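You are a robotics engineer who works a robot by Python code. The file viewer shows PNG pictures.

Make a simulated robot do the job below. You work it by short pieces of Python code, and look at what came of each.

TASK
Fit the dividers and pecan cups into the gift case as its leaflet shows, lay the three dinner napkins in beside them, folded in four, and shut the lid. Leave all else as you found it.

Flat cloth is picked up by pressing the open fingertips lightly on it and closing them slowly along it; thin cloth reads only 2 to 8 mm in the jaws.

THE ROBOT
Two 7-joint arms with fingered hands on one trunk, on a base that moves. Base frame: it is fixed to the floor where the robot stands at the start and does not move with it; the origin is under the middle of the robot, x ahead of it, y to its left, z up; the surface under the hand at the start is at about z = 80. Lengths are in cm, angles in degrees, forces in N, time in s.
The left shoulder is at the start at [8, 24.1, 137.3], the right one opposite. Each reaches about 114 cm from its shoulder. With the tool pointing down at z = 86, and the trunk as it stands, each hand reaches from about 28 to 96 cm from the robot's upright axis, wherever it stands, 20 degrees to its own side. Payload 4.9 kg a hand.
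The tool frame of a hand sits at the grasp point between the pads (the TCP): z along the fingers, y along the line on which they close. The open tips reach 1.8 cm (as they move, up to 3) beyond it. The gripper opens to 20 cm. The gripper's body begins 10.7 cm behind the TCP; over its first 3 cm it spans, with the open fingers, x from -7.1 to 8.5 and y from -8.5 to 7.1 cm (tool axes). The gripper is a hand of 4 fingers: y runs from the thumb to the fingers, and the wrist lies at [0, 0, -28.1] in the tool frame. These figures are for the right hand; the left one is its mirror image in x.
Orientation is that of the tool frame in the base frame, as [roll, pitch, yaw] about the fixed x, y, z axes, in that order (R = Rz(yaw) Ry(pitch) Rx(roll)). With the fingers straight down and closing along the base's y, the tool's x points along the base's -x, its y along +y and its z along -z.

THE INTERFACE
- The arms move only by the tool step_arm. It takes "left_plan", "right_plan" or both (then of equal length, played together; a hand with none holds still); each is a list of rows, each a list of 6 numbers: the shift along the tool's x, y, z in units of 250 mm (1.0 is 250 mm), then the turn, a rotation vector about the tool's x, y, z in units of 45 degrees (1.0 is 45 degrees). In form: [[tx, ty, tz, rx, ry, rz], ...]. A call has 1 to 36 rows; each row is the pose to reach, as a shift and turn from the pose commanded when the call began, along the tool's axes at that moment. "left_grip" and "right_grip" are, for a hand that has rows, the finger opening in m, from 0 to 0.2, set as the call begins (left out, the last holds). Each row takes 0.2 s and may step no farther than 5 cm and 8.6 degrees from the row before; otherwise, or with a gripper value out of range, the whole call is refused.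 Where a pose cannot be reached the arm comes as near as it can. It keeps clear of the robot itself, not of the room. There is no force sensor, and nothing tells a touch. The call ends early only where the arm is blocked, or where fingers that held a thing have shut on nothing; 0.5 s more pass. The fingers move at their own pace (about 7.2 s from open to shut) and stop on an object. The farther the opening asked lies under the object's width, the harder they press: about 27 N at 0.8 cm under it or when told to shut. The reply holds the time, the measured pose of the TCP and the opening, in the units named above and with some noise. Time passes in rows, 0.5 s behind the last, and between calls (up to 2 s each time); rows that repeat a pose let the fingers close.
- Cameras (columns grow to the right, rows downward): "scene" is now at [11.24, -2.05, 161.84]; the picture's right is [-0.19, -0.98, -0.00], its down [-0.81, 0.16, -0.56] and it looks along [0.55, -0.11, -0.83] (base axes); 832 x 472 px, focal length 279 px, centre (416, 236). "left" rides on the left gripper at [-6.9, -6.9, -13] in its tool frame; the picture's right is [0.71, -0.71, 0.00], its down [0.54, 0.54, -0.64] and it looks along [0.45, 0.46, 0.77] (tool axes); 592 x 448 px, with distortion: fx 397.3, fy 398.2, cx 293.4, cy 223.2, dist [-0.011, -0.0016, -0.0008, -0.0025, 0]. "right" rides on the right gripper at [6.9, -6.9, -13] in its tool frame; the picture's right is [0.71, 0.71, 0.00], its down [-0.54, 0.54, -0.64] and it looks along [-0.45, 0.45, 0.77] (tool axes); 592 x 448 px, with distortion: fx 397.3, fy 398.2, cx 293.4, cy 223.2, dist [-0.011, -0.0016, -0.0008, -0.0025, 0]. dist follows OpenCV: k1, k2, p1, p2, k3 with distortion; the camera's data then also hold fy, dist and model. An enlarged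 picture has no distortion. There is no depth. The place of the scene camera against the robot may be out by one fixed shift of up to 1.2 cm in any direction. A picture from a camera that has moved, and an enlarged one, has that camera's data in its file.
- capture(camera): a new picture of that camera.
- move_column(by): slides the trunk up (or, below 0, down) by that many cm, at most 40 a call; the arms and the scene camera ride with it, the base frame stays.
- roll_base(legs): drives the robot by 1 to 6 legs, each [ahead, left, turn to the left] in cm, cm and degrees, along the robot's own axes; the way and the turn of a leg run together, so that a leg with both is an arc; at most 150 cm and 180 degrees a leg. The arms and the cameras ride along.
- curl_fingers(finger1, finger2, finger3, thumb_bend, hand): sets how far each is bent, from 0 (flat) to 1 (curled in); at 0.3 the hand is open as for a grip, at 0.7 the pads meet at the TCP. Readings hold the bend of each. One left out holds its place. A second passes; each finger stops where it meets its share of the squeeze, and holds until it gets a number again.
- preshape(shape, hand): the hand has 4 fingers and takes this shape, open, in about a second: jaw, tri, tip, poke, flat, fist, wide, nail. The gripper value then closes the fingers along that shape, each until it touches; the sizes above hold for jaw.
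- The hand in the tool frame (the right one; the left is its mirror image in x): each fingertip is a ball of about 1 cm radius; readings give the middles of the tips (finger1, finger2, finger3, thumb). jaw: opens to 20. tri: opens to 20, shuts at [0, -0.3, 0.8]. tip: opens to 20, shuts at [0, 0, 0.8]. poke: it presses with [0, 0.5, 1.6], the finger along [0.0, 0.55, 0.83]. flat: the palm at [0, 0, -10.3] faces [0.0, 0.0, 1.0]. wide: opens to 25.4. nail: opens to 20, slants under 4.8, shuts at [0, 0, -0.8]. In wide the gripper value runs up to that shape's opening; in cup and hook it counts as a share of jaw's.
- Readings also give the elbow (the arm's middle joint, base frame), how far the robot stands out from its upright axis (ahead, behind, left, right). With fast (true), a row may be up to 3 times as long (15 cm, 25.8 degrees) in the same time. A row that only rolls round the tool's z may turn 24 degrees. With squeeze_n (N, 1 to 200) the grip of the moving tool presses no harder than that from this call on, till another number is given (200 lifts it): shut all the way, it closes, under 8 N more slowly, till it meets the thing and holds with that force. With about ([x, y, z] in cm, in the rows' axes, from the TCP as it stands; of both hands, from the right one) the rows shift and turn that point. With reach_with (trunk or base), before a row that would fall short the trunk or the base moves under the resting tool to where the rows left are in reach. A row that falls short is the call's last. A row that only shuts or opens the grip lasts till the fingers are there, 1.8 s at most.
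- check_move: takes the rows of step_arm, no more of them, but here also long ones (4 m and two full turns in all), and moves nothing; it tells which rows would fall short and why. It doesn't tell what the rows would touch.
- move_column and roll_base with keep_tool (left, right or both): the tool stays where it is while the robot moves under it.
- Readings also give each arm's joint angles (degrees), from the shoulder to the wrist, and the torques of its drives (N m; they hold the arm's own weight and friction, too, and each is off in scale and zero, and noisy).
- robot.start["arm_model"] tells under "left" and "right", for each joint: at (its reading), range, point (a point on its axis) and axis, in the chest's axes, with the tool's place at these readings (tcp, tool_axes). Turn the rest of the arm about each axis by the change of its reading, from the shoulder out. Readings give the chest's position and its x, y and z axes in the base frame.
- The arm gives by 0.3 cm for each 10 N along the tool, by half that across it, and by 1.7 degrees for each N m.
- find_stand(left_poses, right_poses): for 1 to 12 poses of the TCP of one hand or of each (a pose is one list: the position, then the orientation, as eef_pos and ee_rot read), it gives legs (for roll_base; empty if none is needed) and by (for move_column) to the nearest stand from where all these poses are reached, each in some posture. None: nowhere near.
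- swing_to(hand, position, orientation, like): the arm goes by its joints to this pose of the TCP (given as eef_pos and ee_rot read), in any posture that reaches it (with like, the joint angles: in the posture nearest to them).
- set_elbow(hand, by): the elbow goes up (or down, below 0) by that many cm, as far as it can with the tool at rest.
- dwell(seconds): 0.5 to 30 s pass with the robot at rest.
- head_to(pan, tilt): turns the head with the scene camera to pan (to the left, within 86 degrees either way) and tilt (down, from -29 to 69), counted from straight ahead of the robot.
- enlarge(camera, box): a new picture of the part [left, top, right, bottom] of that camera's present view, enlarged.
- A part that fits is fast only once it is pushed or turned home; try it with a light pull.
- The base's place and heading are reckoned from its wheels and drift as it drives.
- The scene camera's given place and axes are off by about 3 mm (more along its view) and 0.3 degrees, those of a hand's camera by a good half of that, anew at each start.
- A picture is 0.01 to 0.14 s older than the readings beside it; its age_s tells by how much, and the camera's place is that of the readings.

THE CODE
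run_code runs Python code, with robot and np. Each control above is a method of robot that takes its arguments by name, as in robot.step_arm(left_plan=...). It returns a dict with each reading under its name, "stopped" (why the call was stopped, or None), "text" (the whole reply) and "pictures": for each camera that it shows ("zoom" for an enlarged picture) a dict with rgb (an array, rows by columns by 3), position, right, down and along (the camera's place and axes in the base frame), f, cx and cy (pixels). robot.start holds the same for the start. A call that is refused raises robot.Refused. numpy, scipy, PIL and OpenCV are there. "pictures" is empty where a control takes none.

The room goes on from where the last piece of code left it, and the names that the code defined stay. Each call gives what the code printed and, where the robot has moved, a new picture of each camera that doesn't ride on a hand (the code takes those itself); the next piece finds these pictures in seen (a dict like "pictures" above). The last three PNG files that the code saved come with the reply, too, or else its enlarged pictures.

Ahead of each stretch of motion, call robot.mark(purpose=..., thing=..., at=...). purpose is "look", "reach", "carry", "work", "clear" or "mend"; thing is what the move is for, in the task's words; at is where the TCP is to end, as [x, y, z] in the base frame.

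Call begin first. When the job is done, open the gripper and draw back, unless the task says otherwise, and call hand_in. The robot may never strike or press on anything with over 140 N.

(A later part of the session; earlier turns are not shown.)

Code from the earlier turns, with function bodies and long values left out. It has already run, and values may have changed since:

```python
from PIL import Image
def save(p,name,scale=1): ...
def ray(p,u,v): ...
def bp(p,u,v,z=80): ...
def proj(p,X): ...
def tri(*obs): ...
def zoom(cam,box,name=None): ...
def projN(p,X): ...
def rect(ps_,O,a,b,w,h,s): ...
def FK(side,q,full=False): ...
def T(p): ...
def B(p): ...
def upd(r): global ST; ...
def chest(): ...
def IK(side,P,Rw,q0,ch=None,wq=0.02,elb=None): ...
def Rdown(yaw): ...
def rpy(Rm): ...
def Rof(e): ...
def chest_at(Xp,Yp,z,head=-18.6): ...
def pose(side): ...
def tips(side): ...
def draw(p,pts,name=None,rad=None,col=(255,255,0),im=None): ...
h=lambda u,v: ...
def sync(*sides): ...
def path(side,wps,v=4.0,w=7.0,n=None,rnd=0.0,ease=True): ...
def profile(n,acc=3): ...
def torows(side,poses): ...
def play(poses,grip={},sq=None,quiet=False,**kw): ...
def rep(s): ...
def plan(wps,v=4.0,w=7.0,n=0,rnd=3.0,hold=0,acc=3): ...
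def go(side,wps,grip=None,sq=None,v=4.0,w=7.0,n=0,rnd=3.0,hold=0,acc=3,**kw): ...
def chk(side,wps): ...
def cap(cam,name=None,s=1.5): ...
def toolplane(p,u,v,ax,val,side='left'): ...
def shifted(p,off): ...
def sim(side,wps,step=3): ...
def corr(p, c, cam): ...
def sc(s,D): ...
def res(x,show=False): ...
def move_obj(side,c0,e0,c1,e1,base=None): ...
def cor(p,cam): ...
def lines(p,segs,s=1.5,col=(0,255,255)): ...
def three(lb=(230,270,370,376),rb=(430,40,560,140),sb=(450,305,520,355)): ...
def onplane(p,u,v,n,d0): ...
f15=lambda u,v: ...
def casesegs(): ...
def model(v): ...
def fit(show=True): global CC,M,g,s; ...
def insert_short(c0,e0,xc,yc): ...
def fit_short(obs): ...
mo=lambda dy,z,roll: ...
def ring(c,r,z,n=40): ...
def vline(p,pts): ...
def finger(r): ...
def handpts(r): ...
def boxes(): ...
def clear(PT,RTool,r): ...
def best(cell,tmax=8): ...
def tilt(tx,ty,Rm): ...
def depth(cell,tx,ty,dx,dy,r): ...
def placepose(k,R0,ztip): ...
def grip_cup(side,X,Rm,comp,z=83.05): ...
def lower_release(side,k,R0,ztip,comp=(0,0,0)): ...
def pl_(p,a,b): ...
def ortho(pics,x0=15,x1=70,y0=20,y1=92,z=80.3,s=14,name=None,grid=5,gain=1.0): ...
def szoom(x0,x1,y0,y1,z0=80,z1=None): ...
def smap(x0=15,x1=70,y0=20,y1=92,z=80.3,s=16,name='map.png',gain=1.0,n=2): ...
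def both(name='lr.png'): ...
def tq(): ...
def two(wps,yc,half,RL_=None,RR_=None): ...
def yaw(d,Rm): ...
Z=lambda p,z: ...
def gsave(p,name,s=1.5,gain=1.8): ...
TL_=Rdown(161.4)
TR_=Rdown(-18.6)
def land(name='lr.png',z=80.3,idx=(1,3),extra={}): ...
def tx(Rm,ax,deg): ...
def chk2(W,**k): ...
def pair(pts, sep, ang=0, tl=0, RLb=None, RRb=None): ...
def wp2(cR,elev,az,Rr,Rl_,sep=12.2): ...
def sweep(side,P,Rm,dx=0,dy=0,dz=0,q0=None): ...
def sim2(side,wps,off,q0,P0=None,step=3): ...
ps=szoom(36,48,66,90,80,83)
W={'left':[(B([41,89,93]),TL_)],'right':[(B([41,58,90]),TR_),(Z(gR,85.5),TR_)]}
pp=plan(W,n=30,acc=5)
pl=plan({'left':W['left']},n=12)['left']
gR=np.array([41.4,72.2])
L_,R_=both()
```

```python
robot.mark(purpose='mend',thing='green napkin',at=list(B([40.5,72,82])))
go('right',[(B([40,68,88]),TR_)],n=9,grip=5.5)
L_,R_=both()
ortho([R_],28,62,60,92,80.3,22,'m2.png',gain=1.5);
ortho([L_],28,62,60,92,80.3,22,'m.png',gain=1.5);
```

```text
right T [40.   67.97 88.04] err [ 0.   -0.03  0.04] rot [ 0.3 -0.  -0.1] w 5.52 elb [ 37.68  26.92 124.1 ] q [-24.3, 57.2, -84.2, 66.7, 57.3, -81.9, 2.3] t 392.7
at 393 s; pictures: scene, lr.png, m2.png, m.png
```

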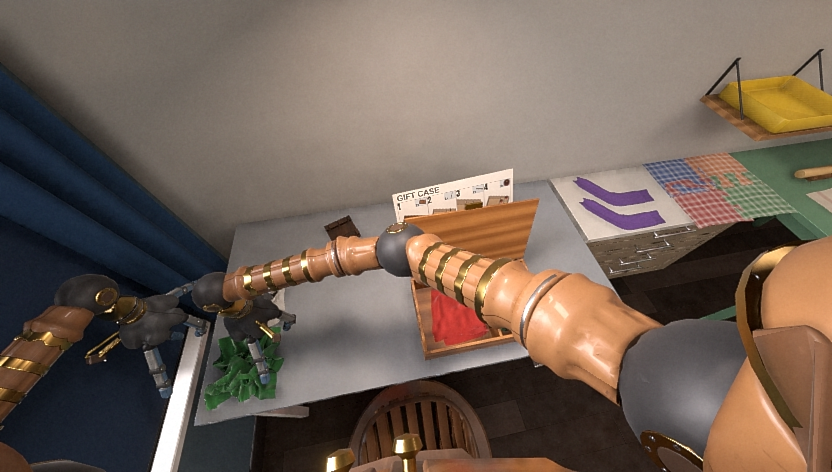

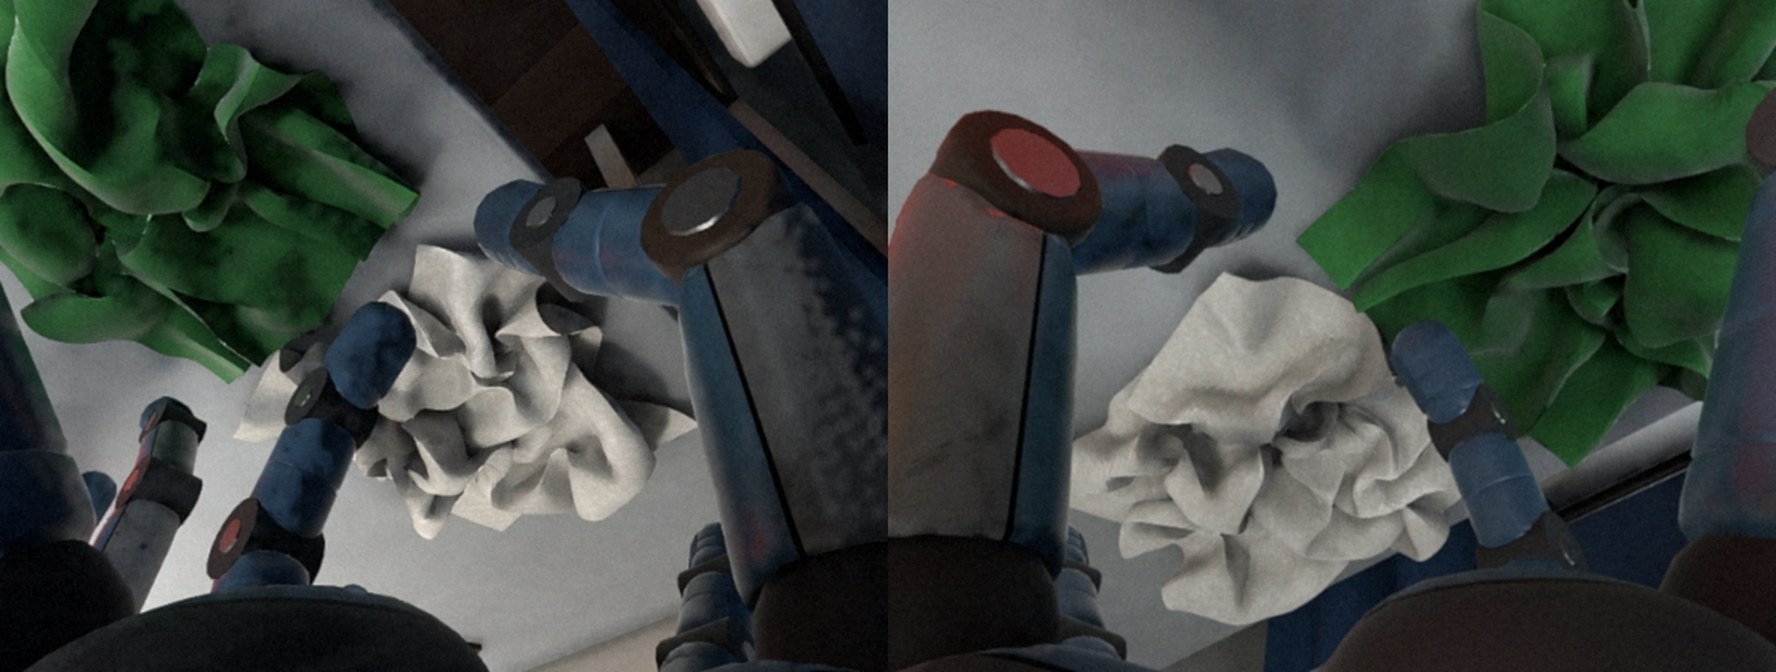

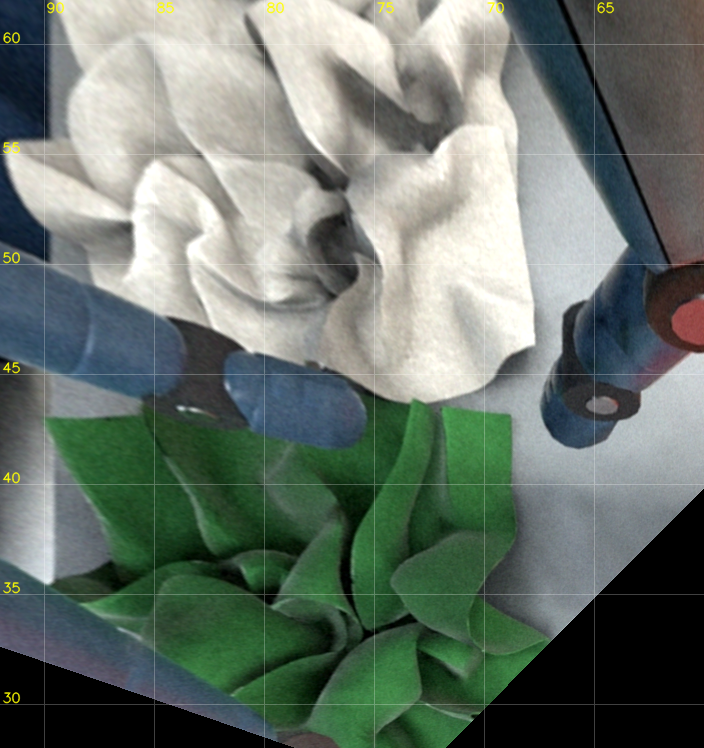

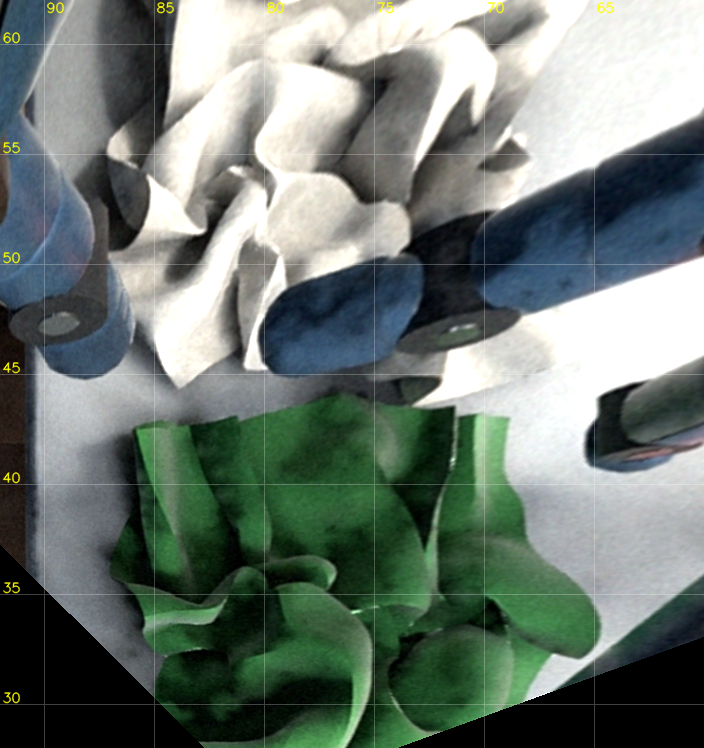

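```python
gR=np.array([41.7,72.4]); Rg=tilt(1.2,0,TR_); print(T(Rg[:,2]), T(Rg@np.array([0,-3,0.8])))
go('right',[(Z(gR+[0,-0.5],86),Rg),(Z(gR,84.5),Rg),(Z(gR,81.6),Rg)],v=1.3,acc=2,rnd=0.7,grip=4.0)
L_,R_=both('lr0.png')
go('right',[(Z(gR,81.6),Rg)],n=7,grip=0,sq=15)
go('right',[(Z(gR,86),TR_)],v=1.0,acc=2)
L_,R_=both()
```

```text
[ 0.    0.02 -1.  ] [ 0.   -2.98 -0.86]
right T [41.72 72.41 81.97] err [0.02 0.01 0.37] rot [-0.4  0.  -0. ] w 4.08 elb [ 32.51  33.84 124.3 ] q [-37.4, 57.0, -79.0, 42.5, 59.4, -72.1, -8.0] t 395.1
right T [41.77 72.53 82.05] err [0.07 0.13 0.45] rot [-0.  -0.1  0. ] w 0.0 elb [ 32.66  33.68 124.3 ] q [-37.1, 56.9, -79.0, 43.1, 59.2, -71.9, -7.8] t 398.5
right T [41.7  72.4  86.07] err [0.   0.   0.07] rot [ 0.2  0.1 -0. ] w 0.0 elb [ 34.53  32.83 125.6 ] q [-34.3, 59.1, -80.5, 49.6, 60.3, -76.7, -4.7] t 400.3
at 400 s; pictures: scene, lr0.png, lr.png
```

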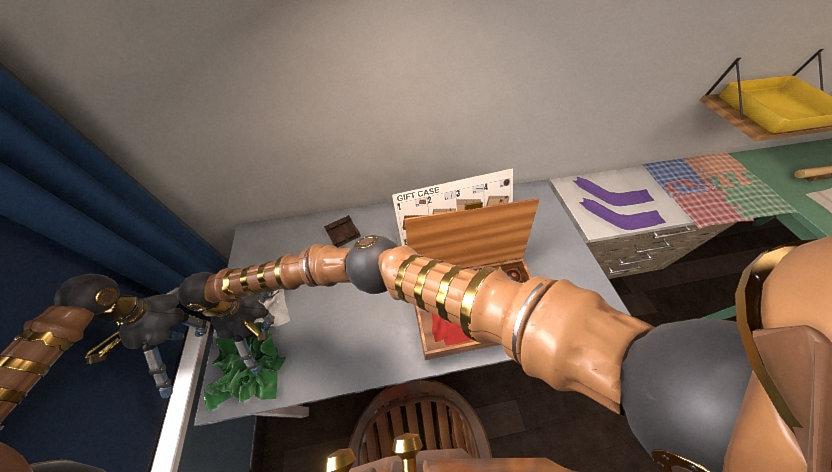

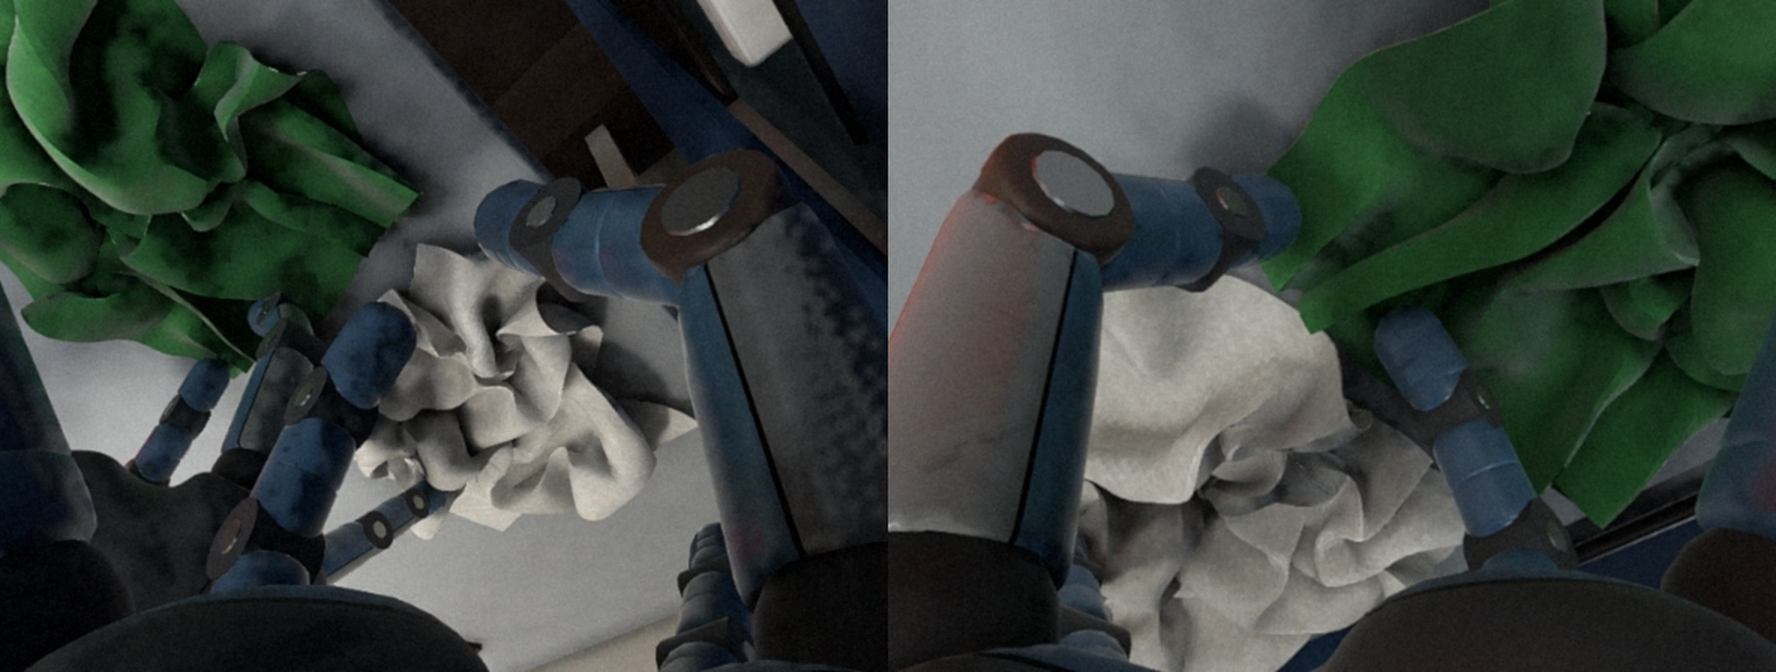

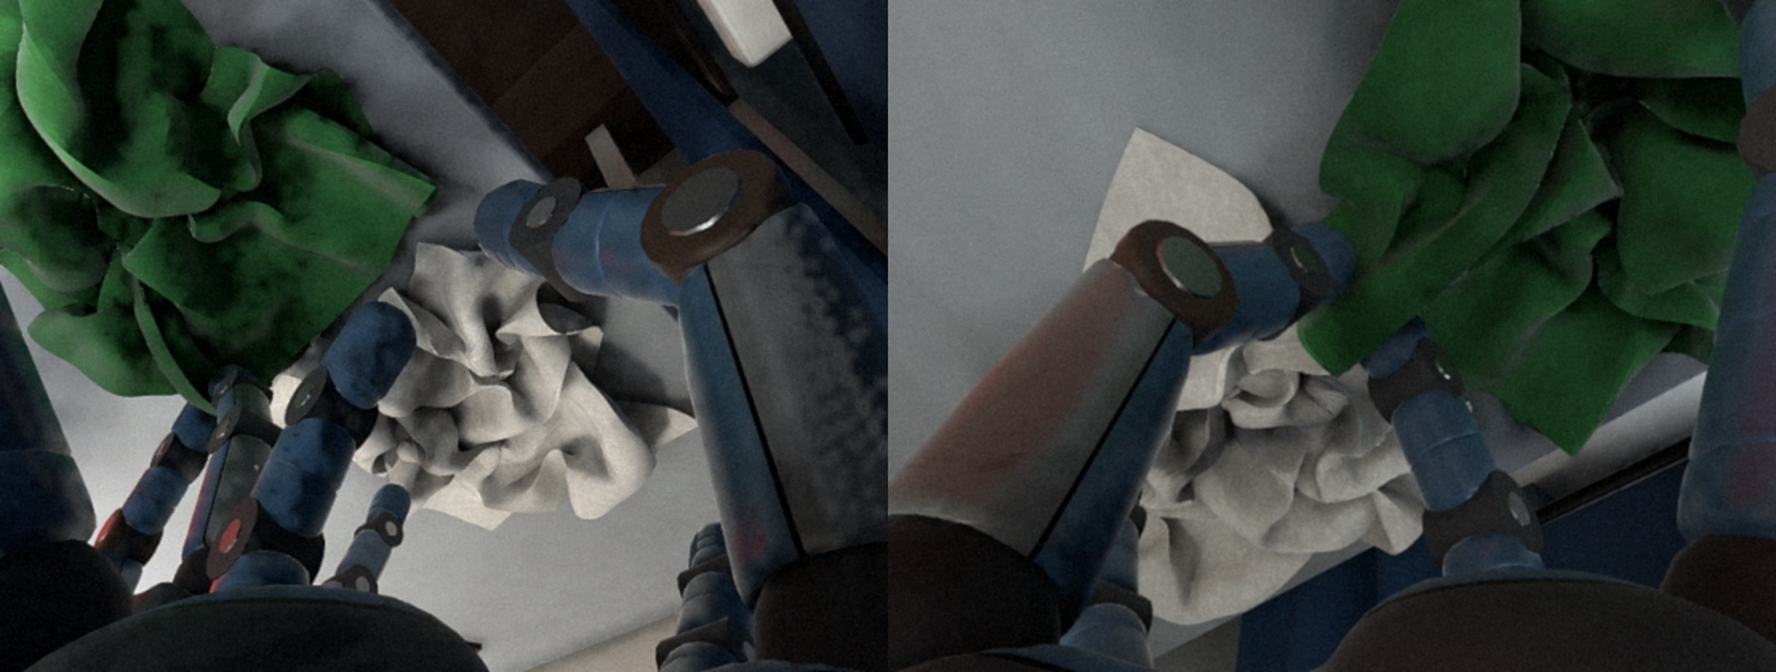

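```python
robot.mark(purpose='work',thing='green napkin',at=list(B([38,48,86])))
go('right',[(B([40.5,66,87]),TR_),(B([38,48,86]),TR_)],v=1.8,acc=3,rnd=1)
L_,R_=both()
smap(18,68,38,94,80.3,15,'m.png',1.3);
```

```text
right T [37.94 48.04 86.04] err [-0.06  0.04  0.04] rot [ 0.2  0.1 -0. ] w 0.0 elb [ 39.26   6.56 118.9 ] q [8.7, 50.3, -101.5, 99.6, 48.9, -87.1, 6.7] t 403.9
at 404 s; pictures: scene, lr.png, m.png
```

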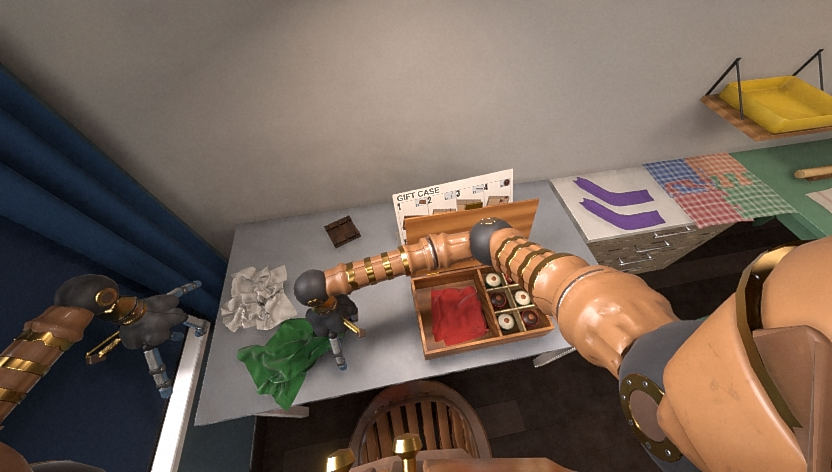

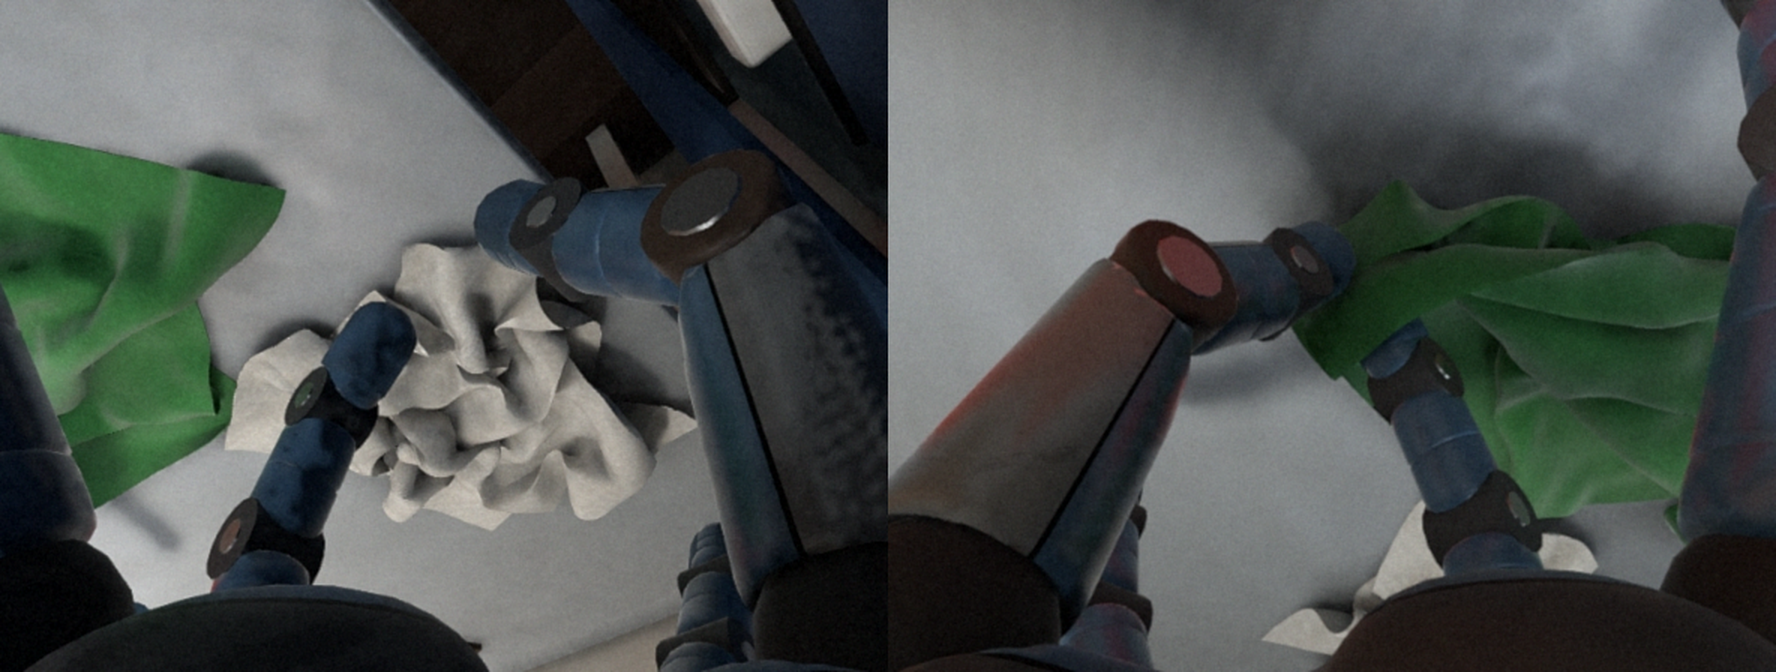

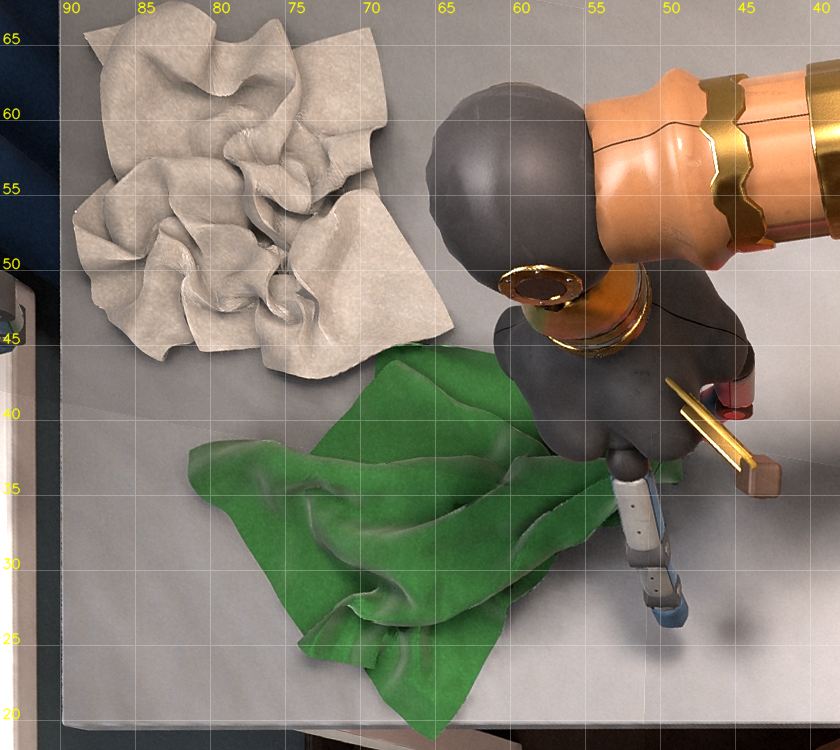

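```python
robot.mark(purpose='reach',thing='green napkin',at=list(B([42,58,82])))
W={'right':[(B([38,40,84.5]),TR_)],'left':[(B([41,64,92]),TL_)]}
play(plan(W,v=2.5,acc=3))
L_,R_=both()
smap(18,60,34,80,80.3,17,'m.png',1.3);
ortho([L_],26,54,46,74,80.3,26,'m2.png',gain=1.5);
```

```text
right T [37.92 40.   84.49] err [-0.08  0.   -0.01] rot [ 0.1  0.1 -0. ] w 0.0 elb [ 38.08  -1.22 118.7 ] q [21.8, 50.9, -110.4, 106.9, 46.7, -85.5, 4.8] t 407.0
left T [40.95 63.87 91.9 ] err [-0.05 -0.13 -0.1 ] rot [ 0.2 -0.1  0.2] w 3.18 elb [  9.07  90.63 120.4 ] q [88.1, 54.2, -116.0, 126.6, 46.5, -93.6, -44.9] t 407.0
at 407 s; pictures: scene, lr.png, m.png, m2.png
```

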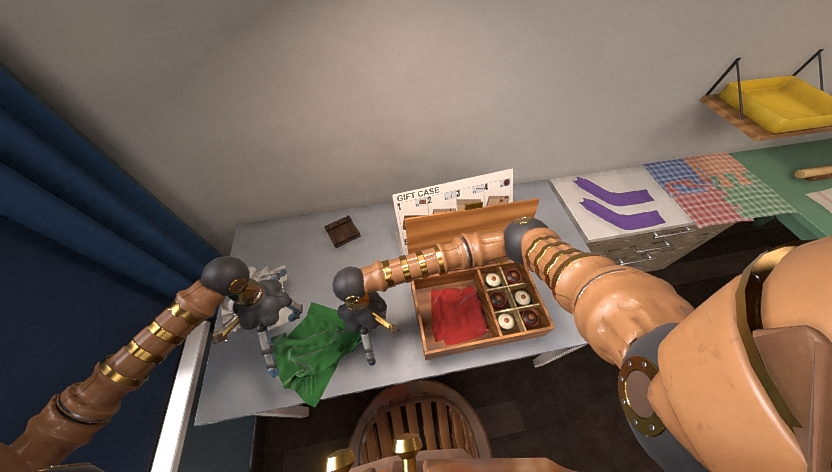

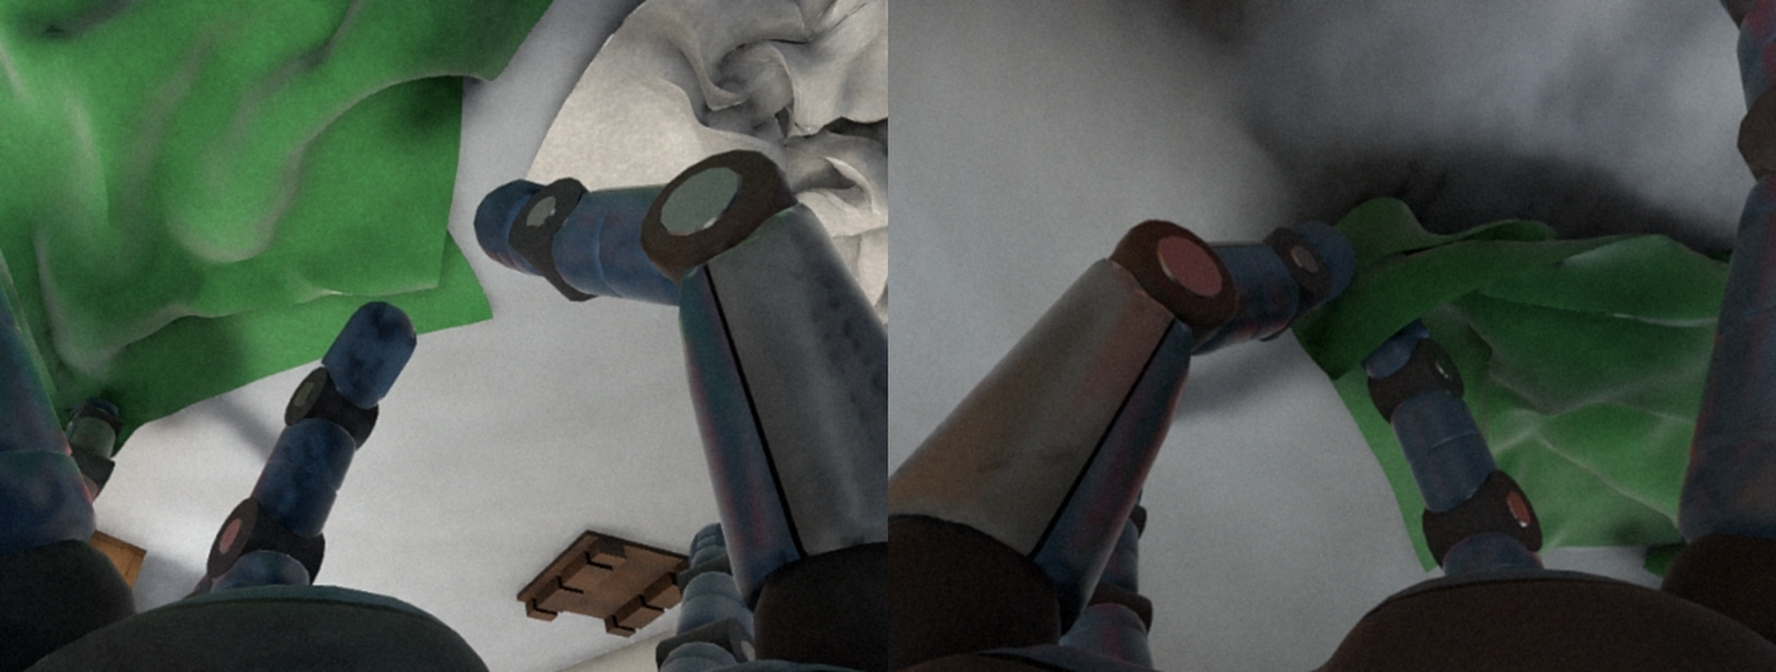

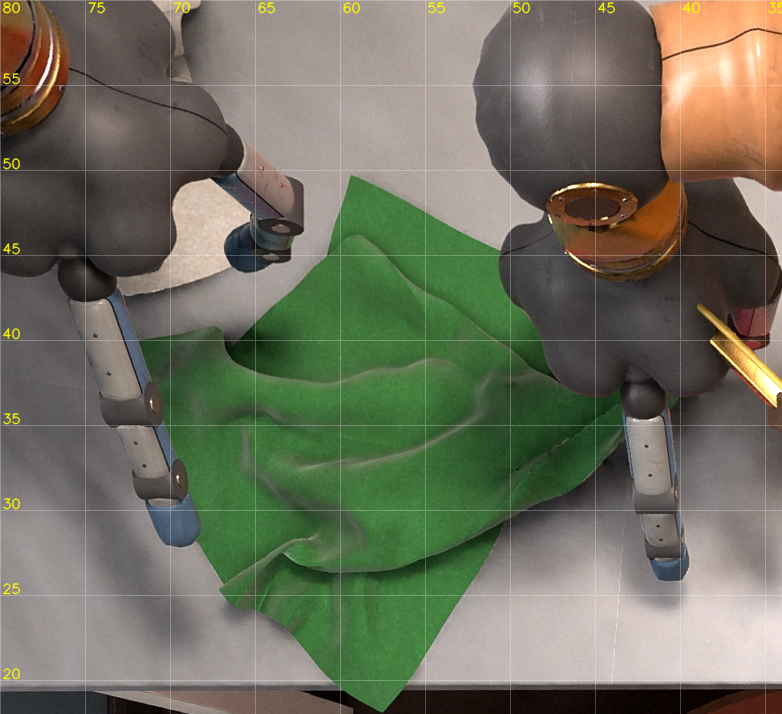

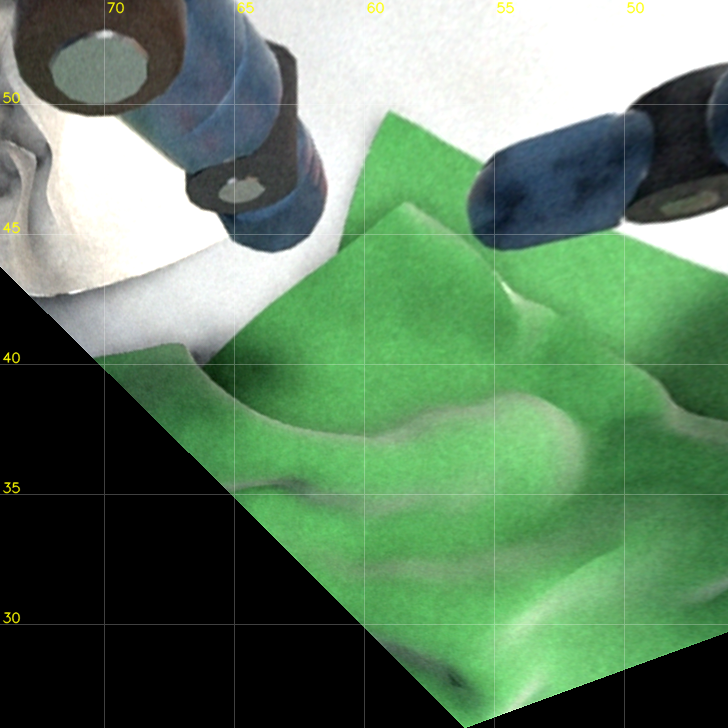

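```python
gL=np.array([46.7,56.3]); RgL=yaw(-28,TL_)
go('left',[(Z(gL+[-1,1.5],88),yaw(-22,TL_)),(Z(gL,84.5),RgL)],v=2.2,acc=3,rnd=1,grip=4.0)
L_,R_=land()
pz=zoom('right',[230,110,430,290]); Image.fromarray(np.clip(pz['rgb']*2.2,0,255).astype(np.uint8)).save('z.png')
pz=zoom('left',[20,200,180,380]); Image.fromarray(np.clip(pz['rgb']*1.8,0,255).astype(np.uint8)).save('z2.png')
```

```text
left T [46.76 56.23 84.39] err [ 0.06 -0.07 -0.11] rot [ 0.35 -0.19  0.1 ] w 3.96 elb [ 19.42  86.83 119.4 ] q [70.2, 52.7, -116.5, 112.7, 45.1, -84.7, -64.7] t 409.4
at 409 s; pictures: scene, lr.png, z.png, z2.png
```

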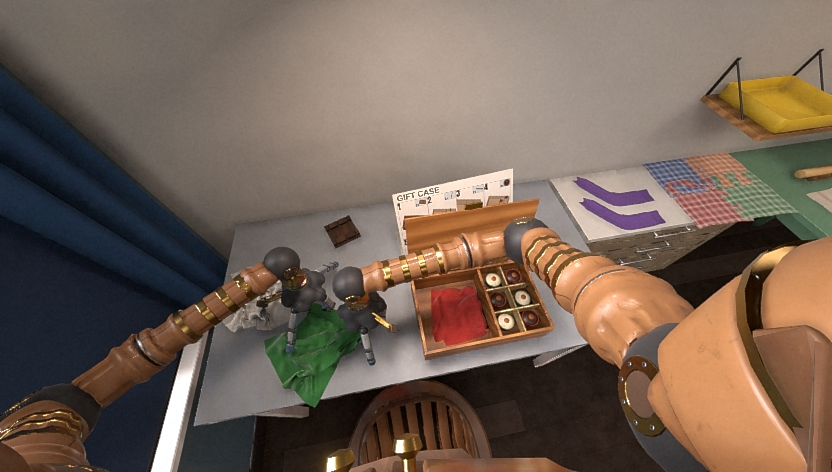

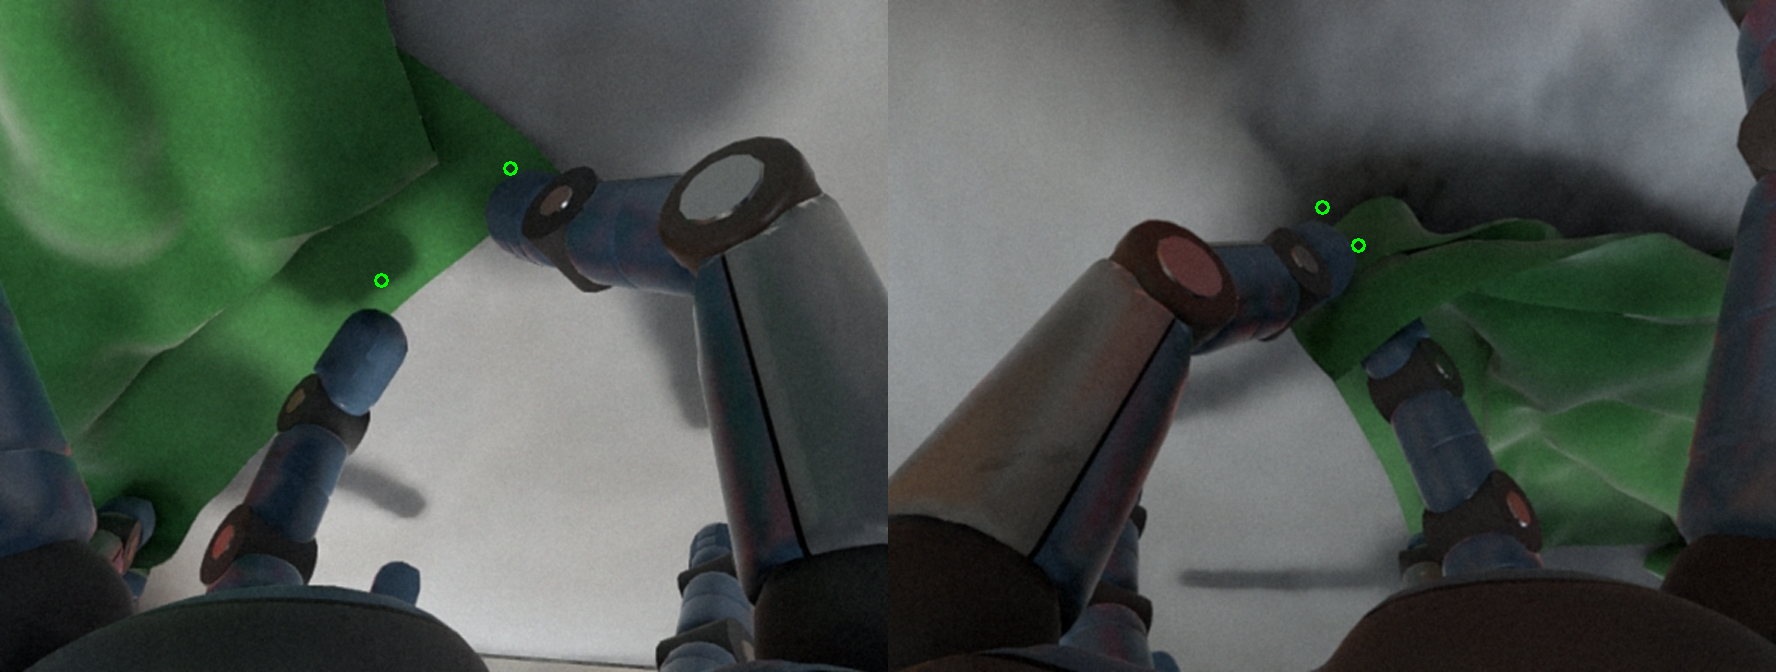

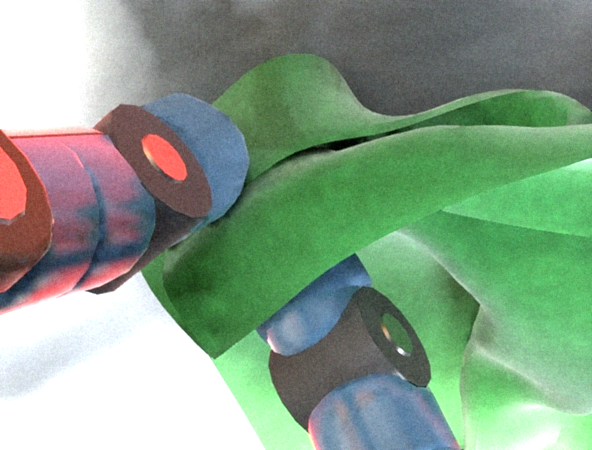

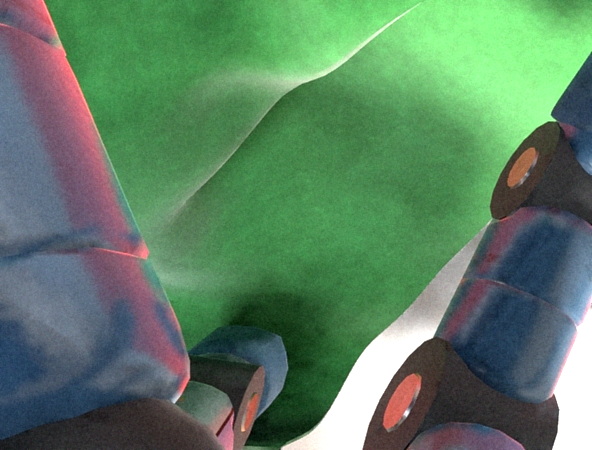

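```python
eL=np.array([-0.47,-0.88])
go('left',[(Z(gL,81.62),RgL)],v=1.0,acc=2)
play({'left':[(Z(gL+eL*2.0*min(1,(i+1)/7),81.65),RgL) for i in range(8)]},{'left':0},sq=15)
g2=gL+eL*2
play(plan({'left':[(Z(g2,84.5),RgL),(B([46,58,85]),TL_)],'right':[(B([39,40.2,84.5]),TR_),(B([46,41.5,83.5]),TR_)]},v=1.5,acc=2,rnd=1))
L_,R_=both()
```

```text
left T [46.78 56.21 81.87] err [ 0.08 -0.09  0.25] rot [ 0.35 -0.41  0.2 ] w 4.08 elb [ 18.95  86.04 118.4 ] q [70.4, 51.0, -117.8, 109.8, 43.2, -82.6, -65.9] t 410.8
left T [45.8  54.28 82.03] err [ 0.04 -0.26  0.38] rot [ 0.12 -0.41  0.1 ] w 0.0 elb [ 19.17  85.37 117.8 ] q [69.7, 50.2, -118.5, 111.1, 42.2, -83.5, -63.8] t 412.9
left T [46.03 57.92 84.85] err [ 0.03 -0.08 -0.15] rot [ 0.1 -0.1  0.2] w 0.0 elb [ 14.74  85.36 116.1 ] q [77.4, 46.7, -114.5, 114.1, 41.1, -90.2, -44.1] t 415.0
right T [45.97 41.57 83.52] err [-0.03  0.07  0.02] rot [0. 0. 0.] w 0.0 elb [ 39.9    1.19 120.2 ] q [17.1, 52.9, -104.3, 95.3, 51.1, -81.8, -3.5] t 415.0
at 415 s; pictures: scene, lr.png
```

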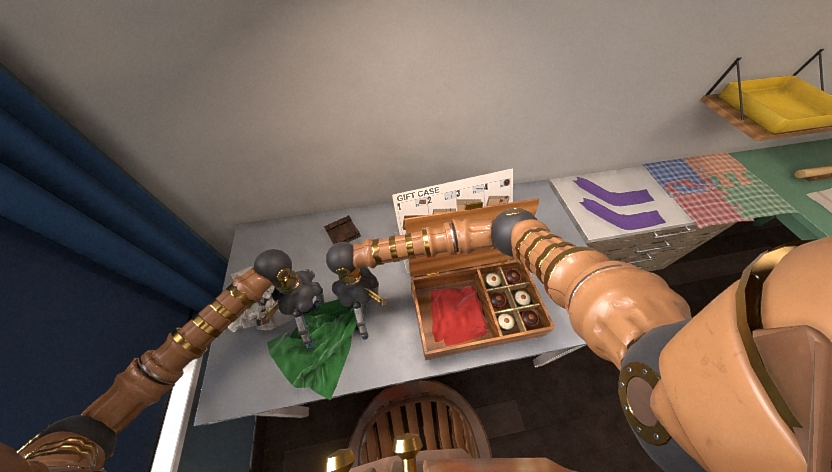

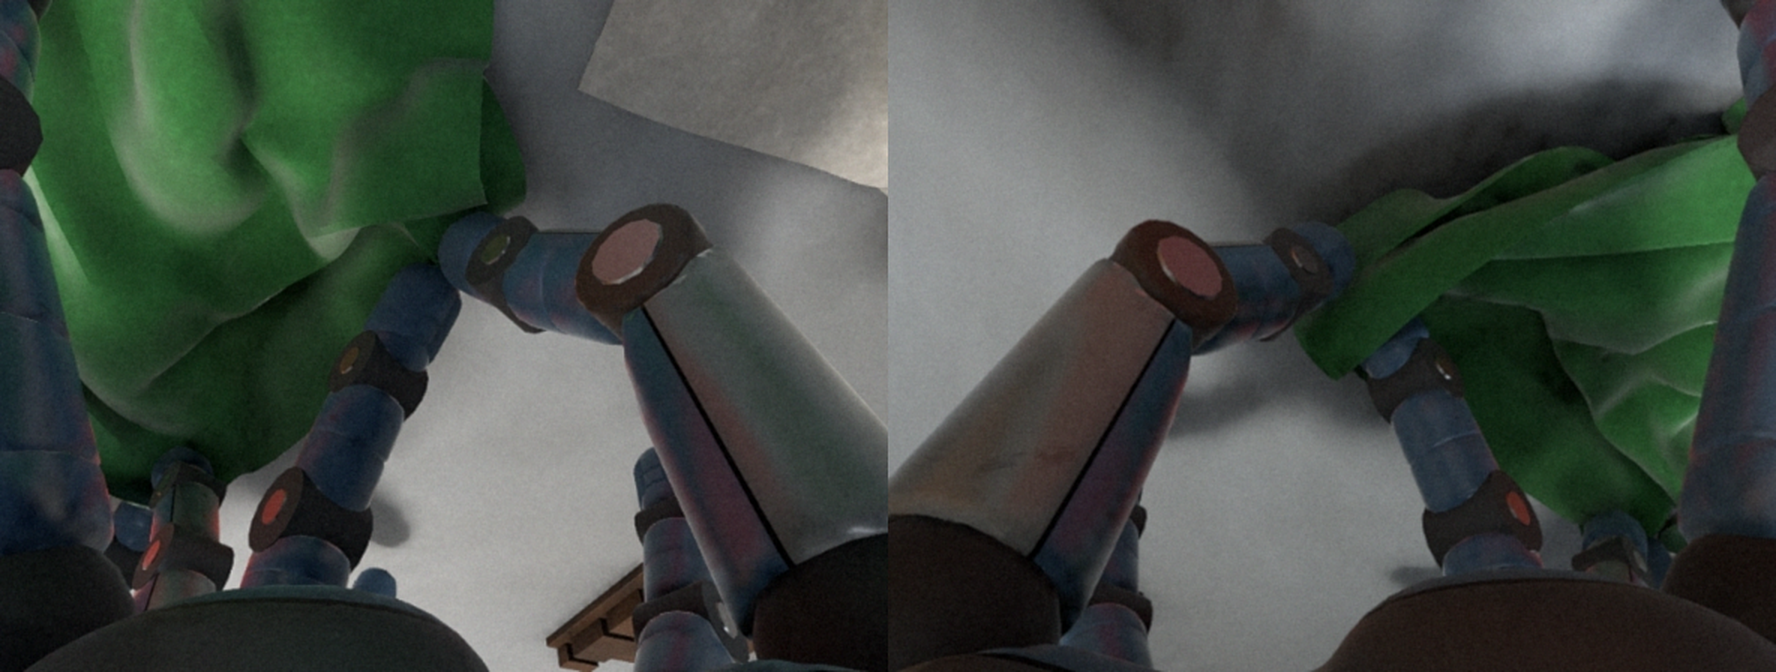

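```python
robot.mark(purpose='mend',thing='green napkin',at=list(B([46,36,82])))
go('right',[(B([46,41.0,81.9]),TR_)],v=0.9,acc=2)
pr=[(B([46,41.0-3.5*min(1,(i+1)/12.5),81.9+0.012*i]),TR_) for i in range(13)]
play({'right':pr},{'right':7})
L_,R_=both()
ortho([R_],34,56,26,54,80.3,26,'m2.png',gain=1.9);
```

```text
right T [45.98 41.07 82.07] err [-0.02  0.07  0.17] rot [ 0.  -0.2  0.1] w 0.0 elb [ 39.34   1.   119.6 ] q [17.7, 52.0, -105.3, 94.2, 50.0, -80.6, -4.2] t 416.2
right T [46.   37.51 82.03] err [-0.    0.01 -0.01] rot [-0.1 -0.2 -0. ] w 7.05 elb [ 38.78  -2.35 119.9 ] q [23.1, 52.8, -108.5, 97.6, 49.6, -80.2, -5.0] t 419.2
at 419 s; pictures: scene, lr.png, m2.png
```

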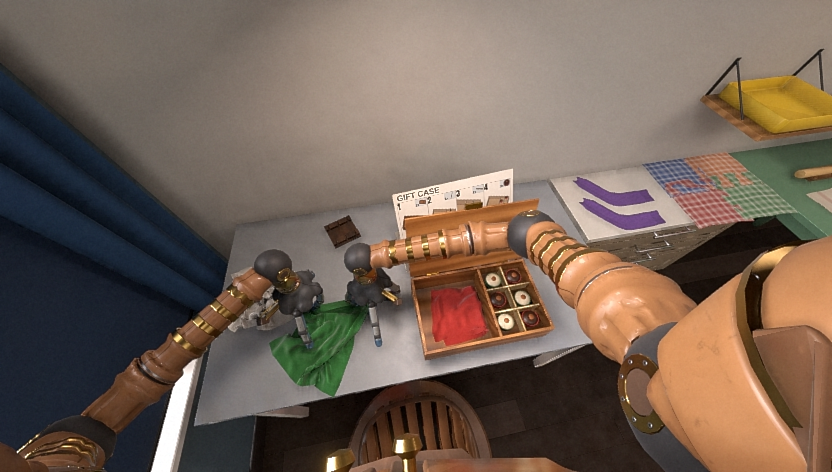

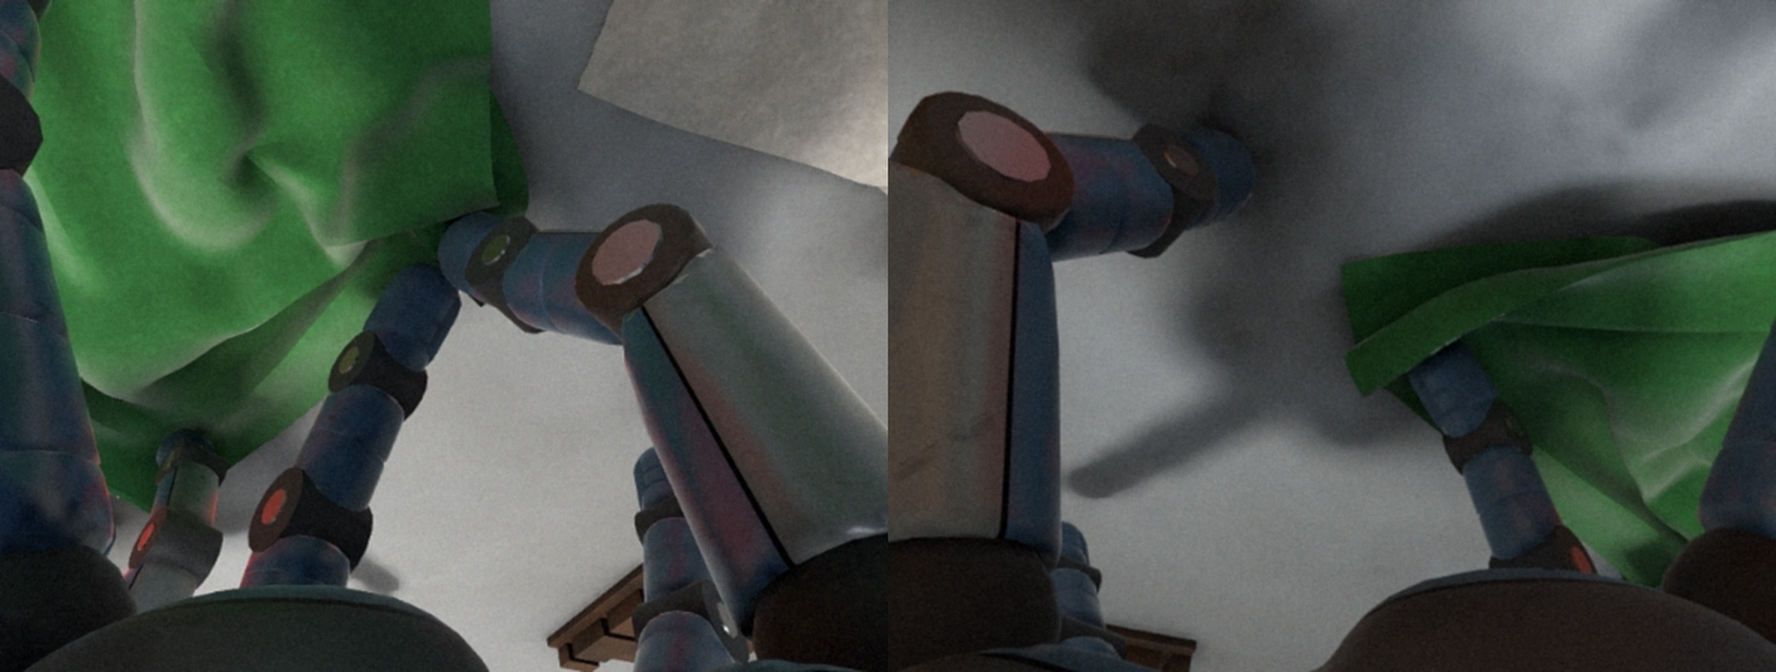

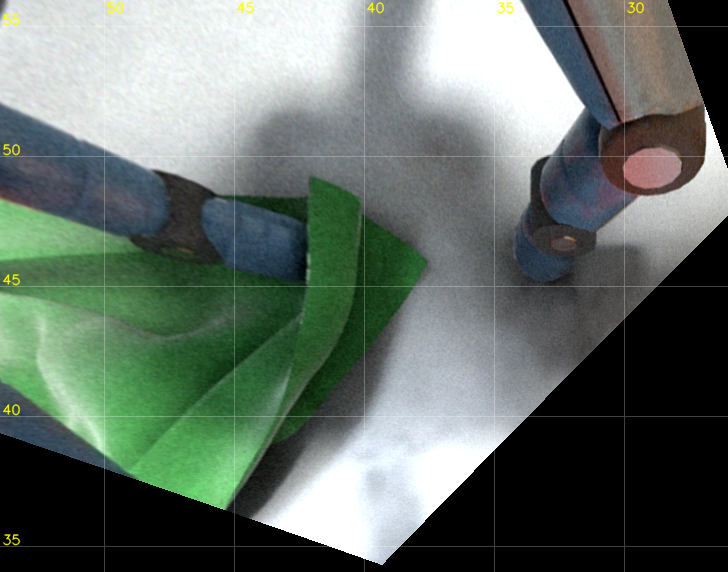

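```python
Rp=tilt(10,0,TR_)
go('right',[(B([45.9,38.3,83.4]),tilt(4,0,TR_)),(B([45.8,41.0,83.6]),Rp),(B([45.8,41.9,82.3]),Rp)],v=0.9,acc=2,rnd=0.4,grip=4.0)
L_,R_=both('lr0.png')
go('left',[(B([46,63.5,85]),TL_)],v=1.0,acc=2)
L_,R_=both()
ortho([R_],34,56,32,60,80.3,26,'m2.png',gain=1.9);
```

```text
right T [45.81 41.96 82.47] err [0.01 0.06 0.17] rot [-0.1 -0.2  0.2] w 4.02 elb [ 37.26  -2.87 118.3 ] q [25.0, 49.8, -106.7, 98.1, 48.5, -72.8, -7.6] t 423.3
left T [46.05 63.43 84.92] err [ 0.05 -0.07 -0.08] rot [ 0.1 -0.2  0.1] w 0.0 elb [ 12.4   87.63 117.7 ] q [82.3, 49.5, -114.6, 113.2, 43.4, -87.8, -49.5] t 426.5
at 427 s; pictures: scene, lr0.png, lr.png, m2.png
```

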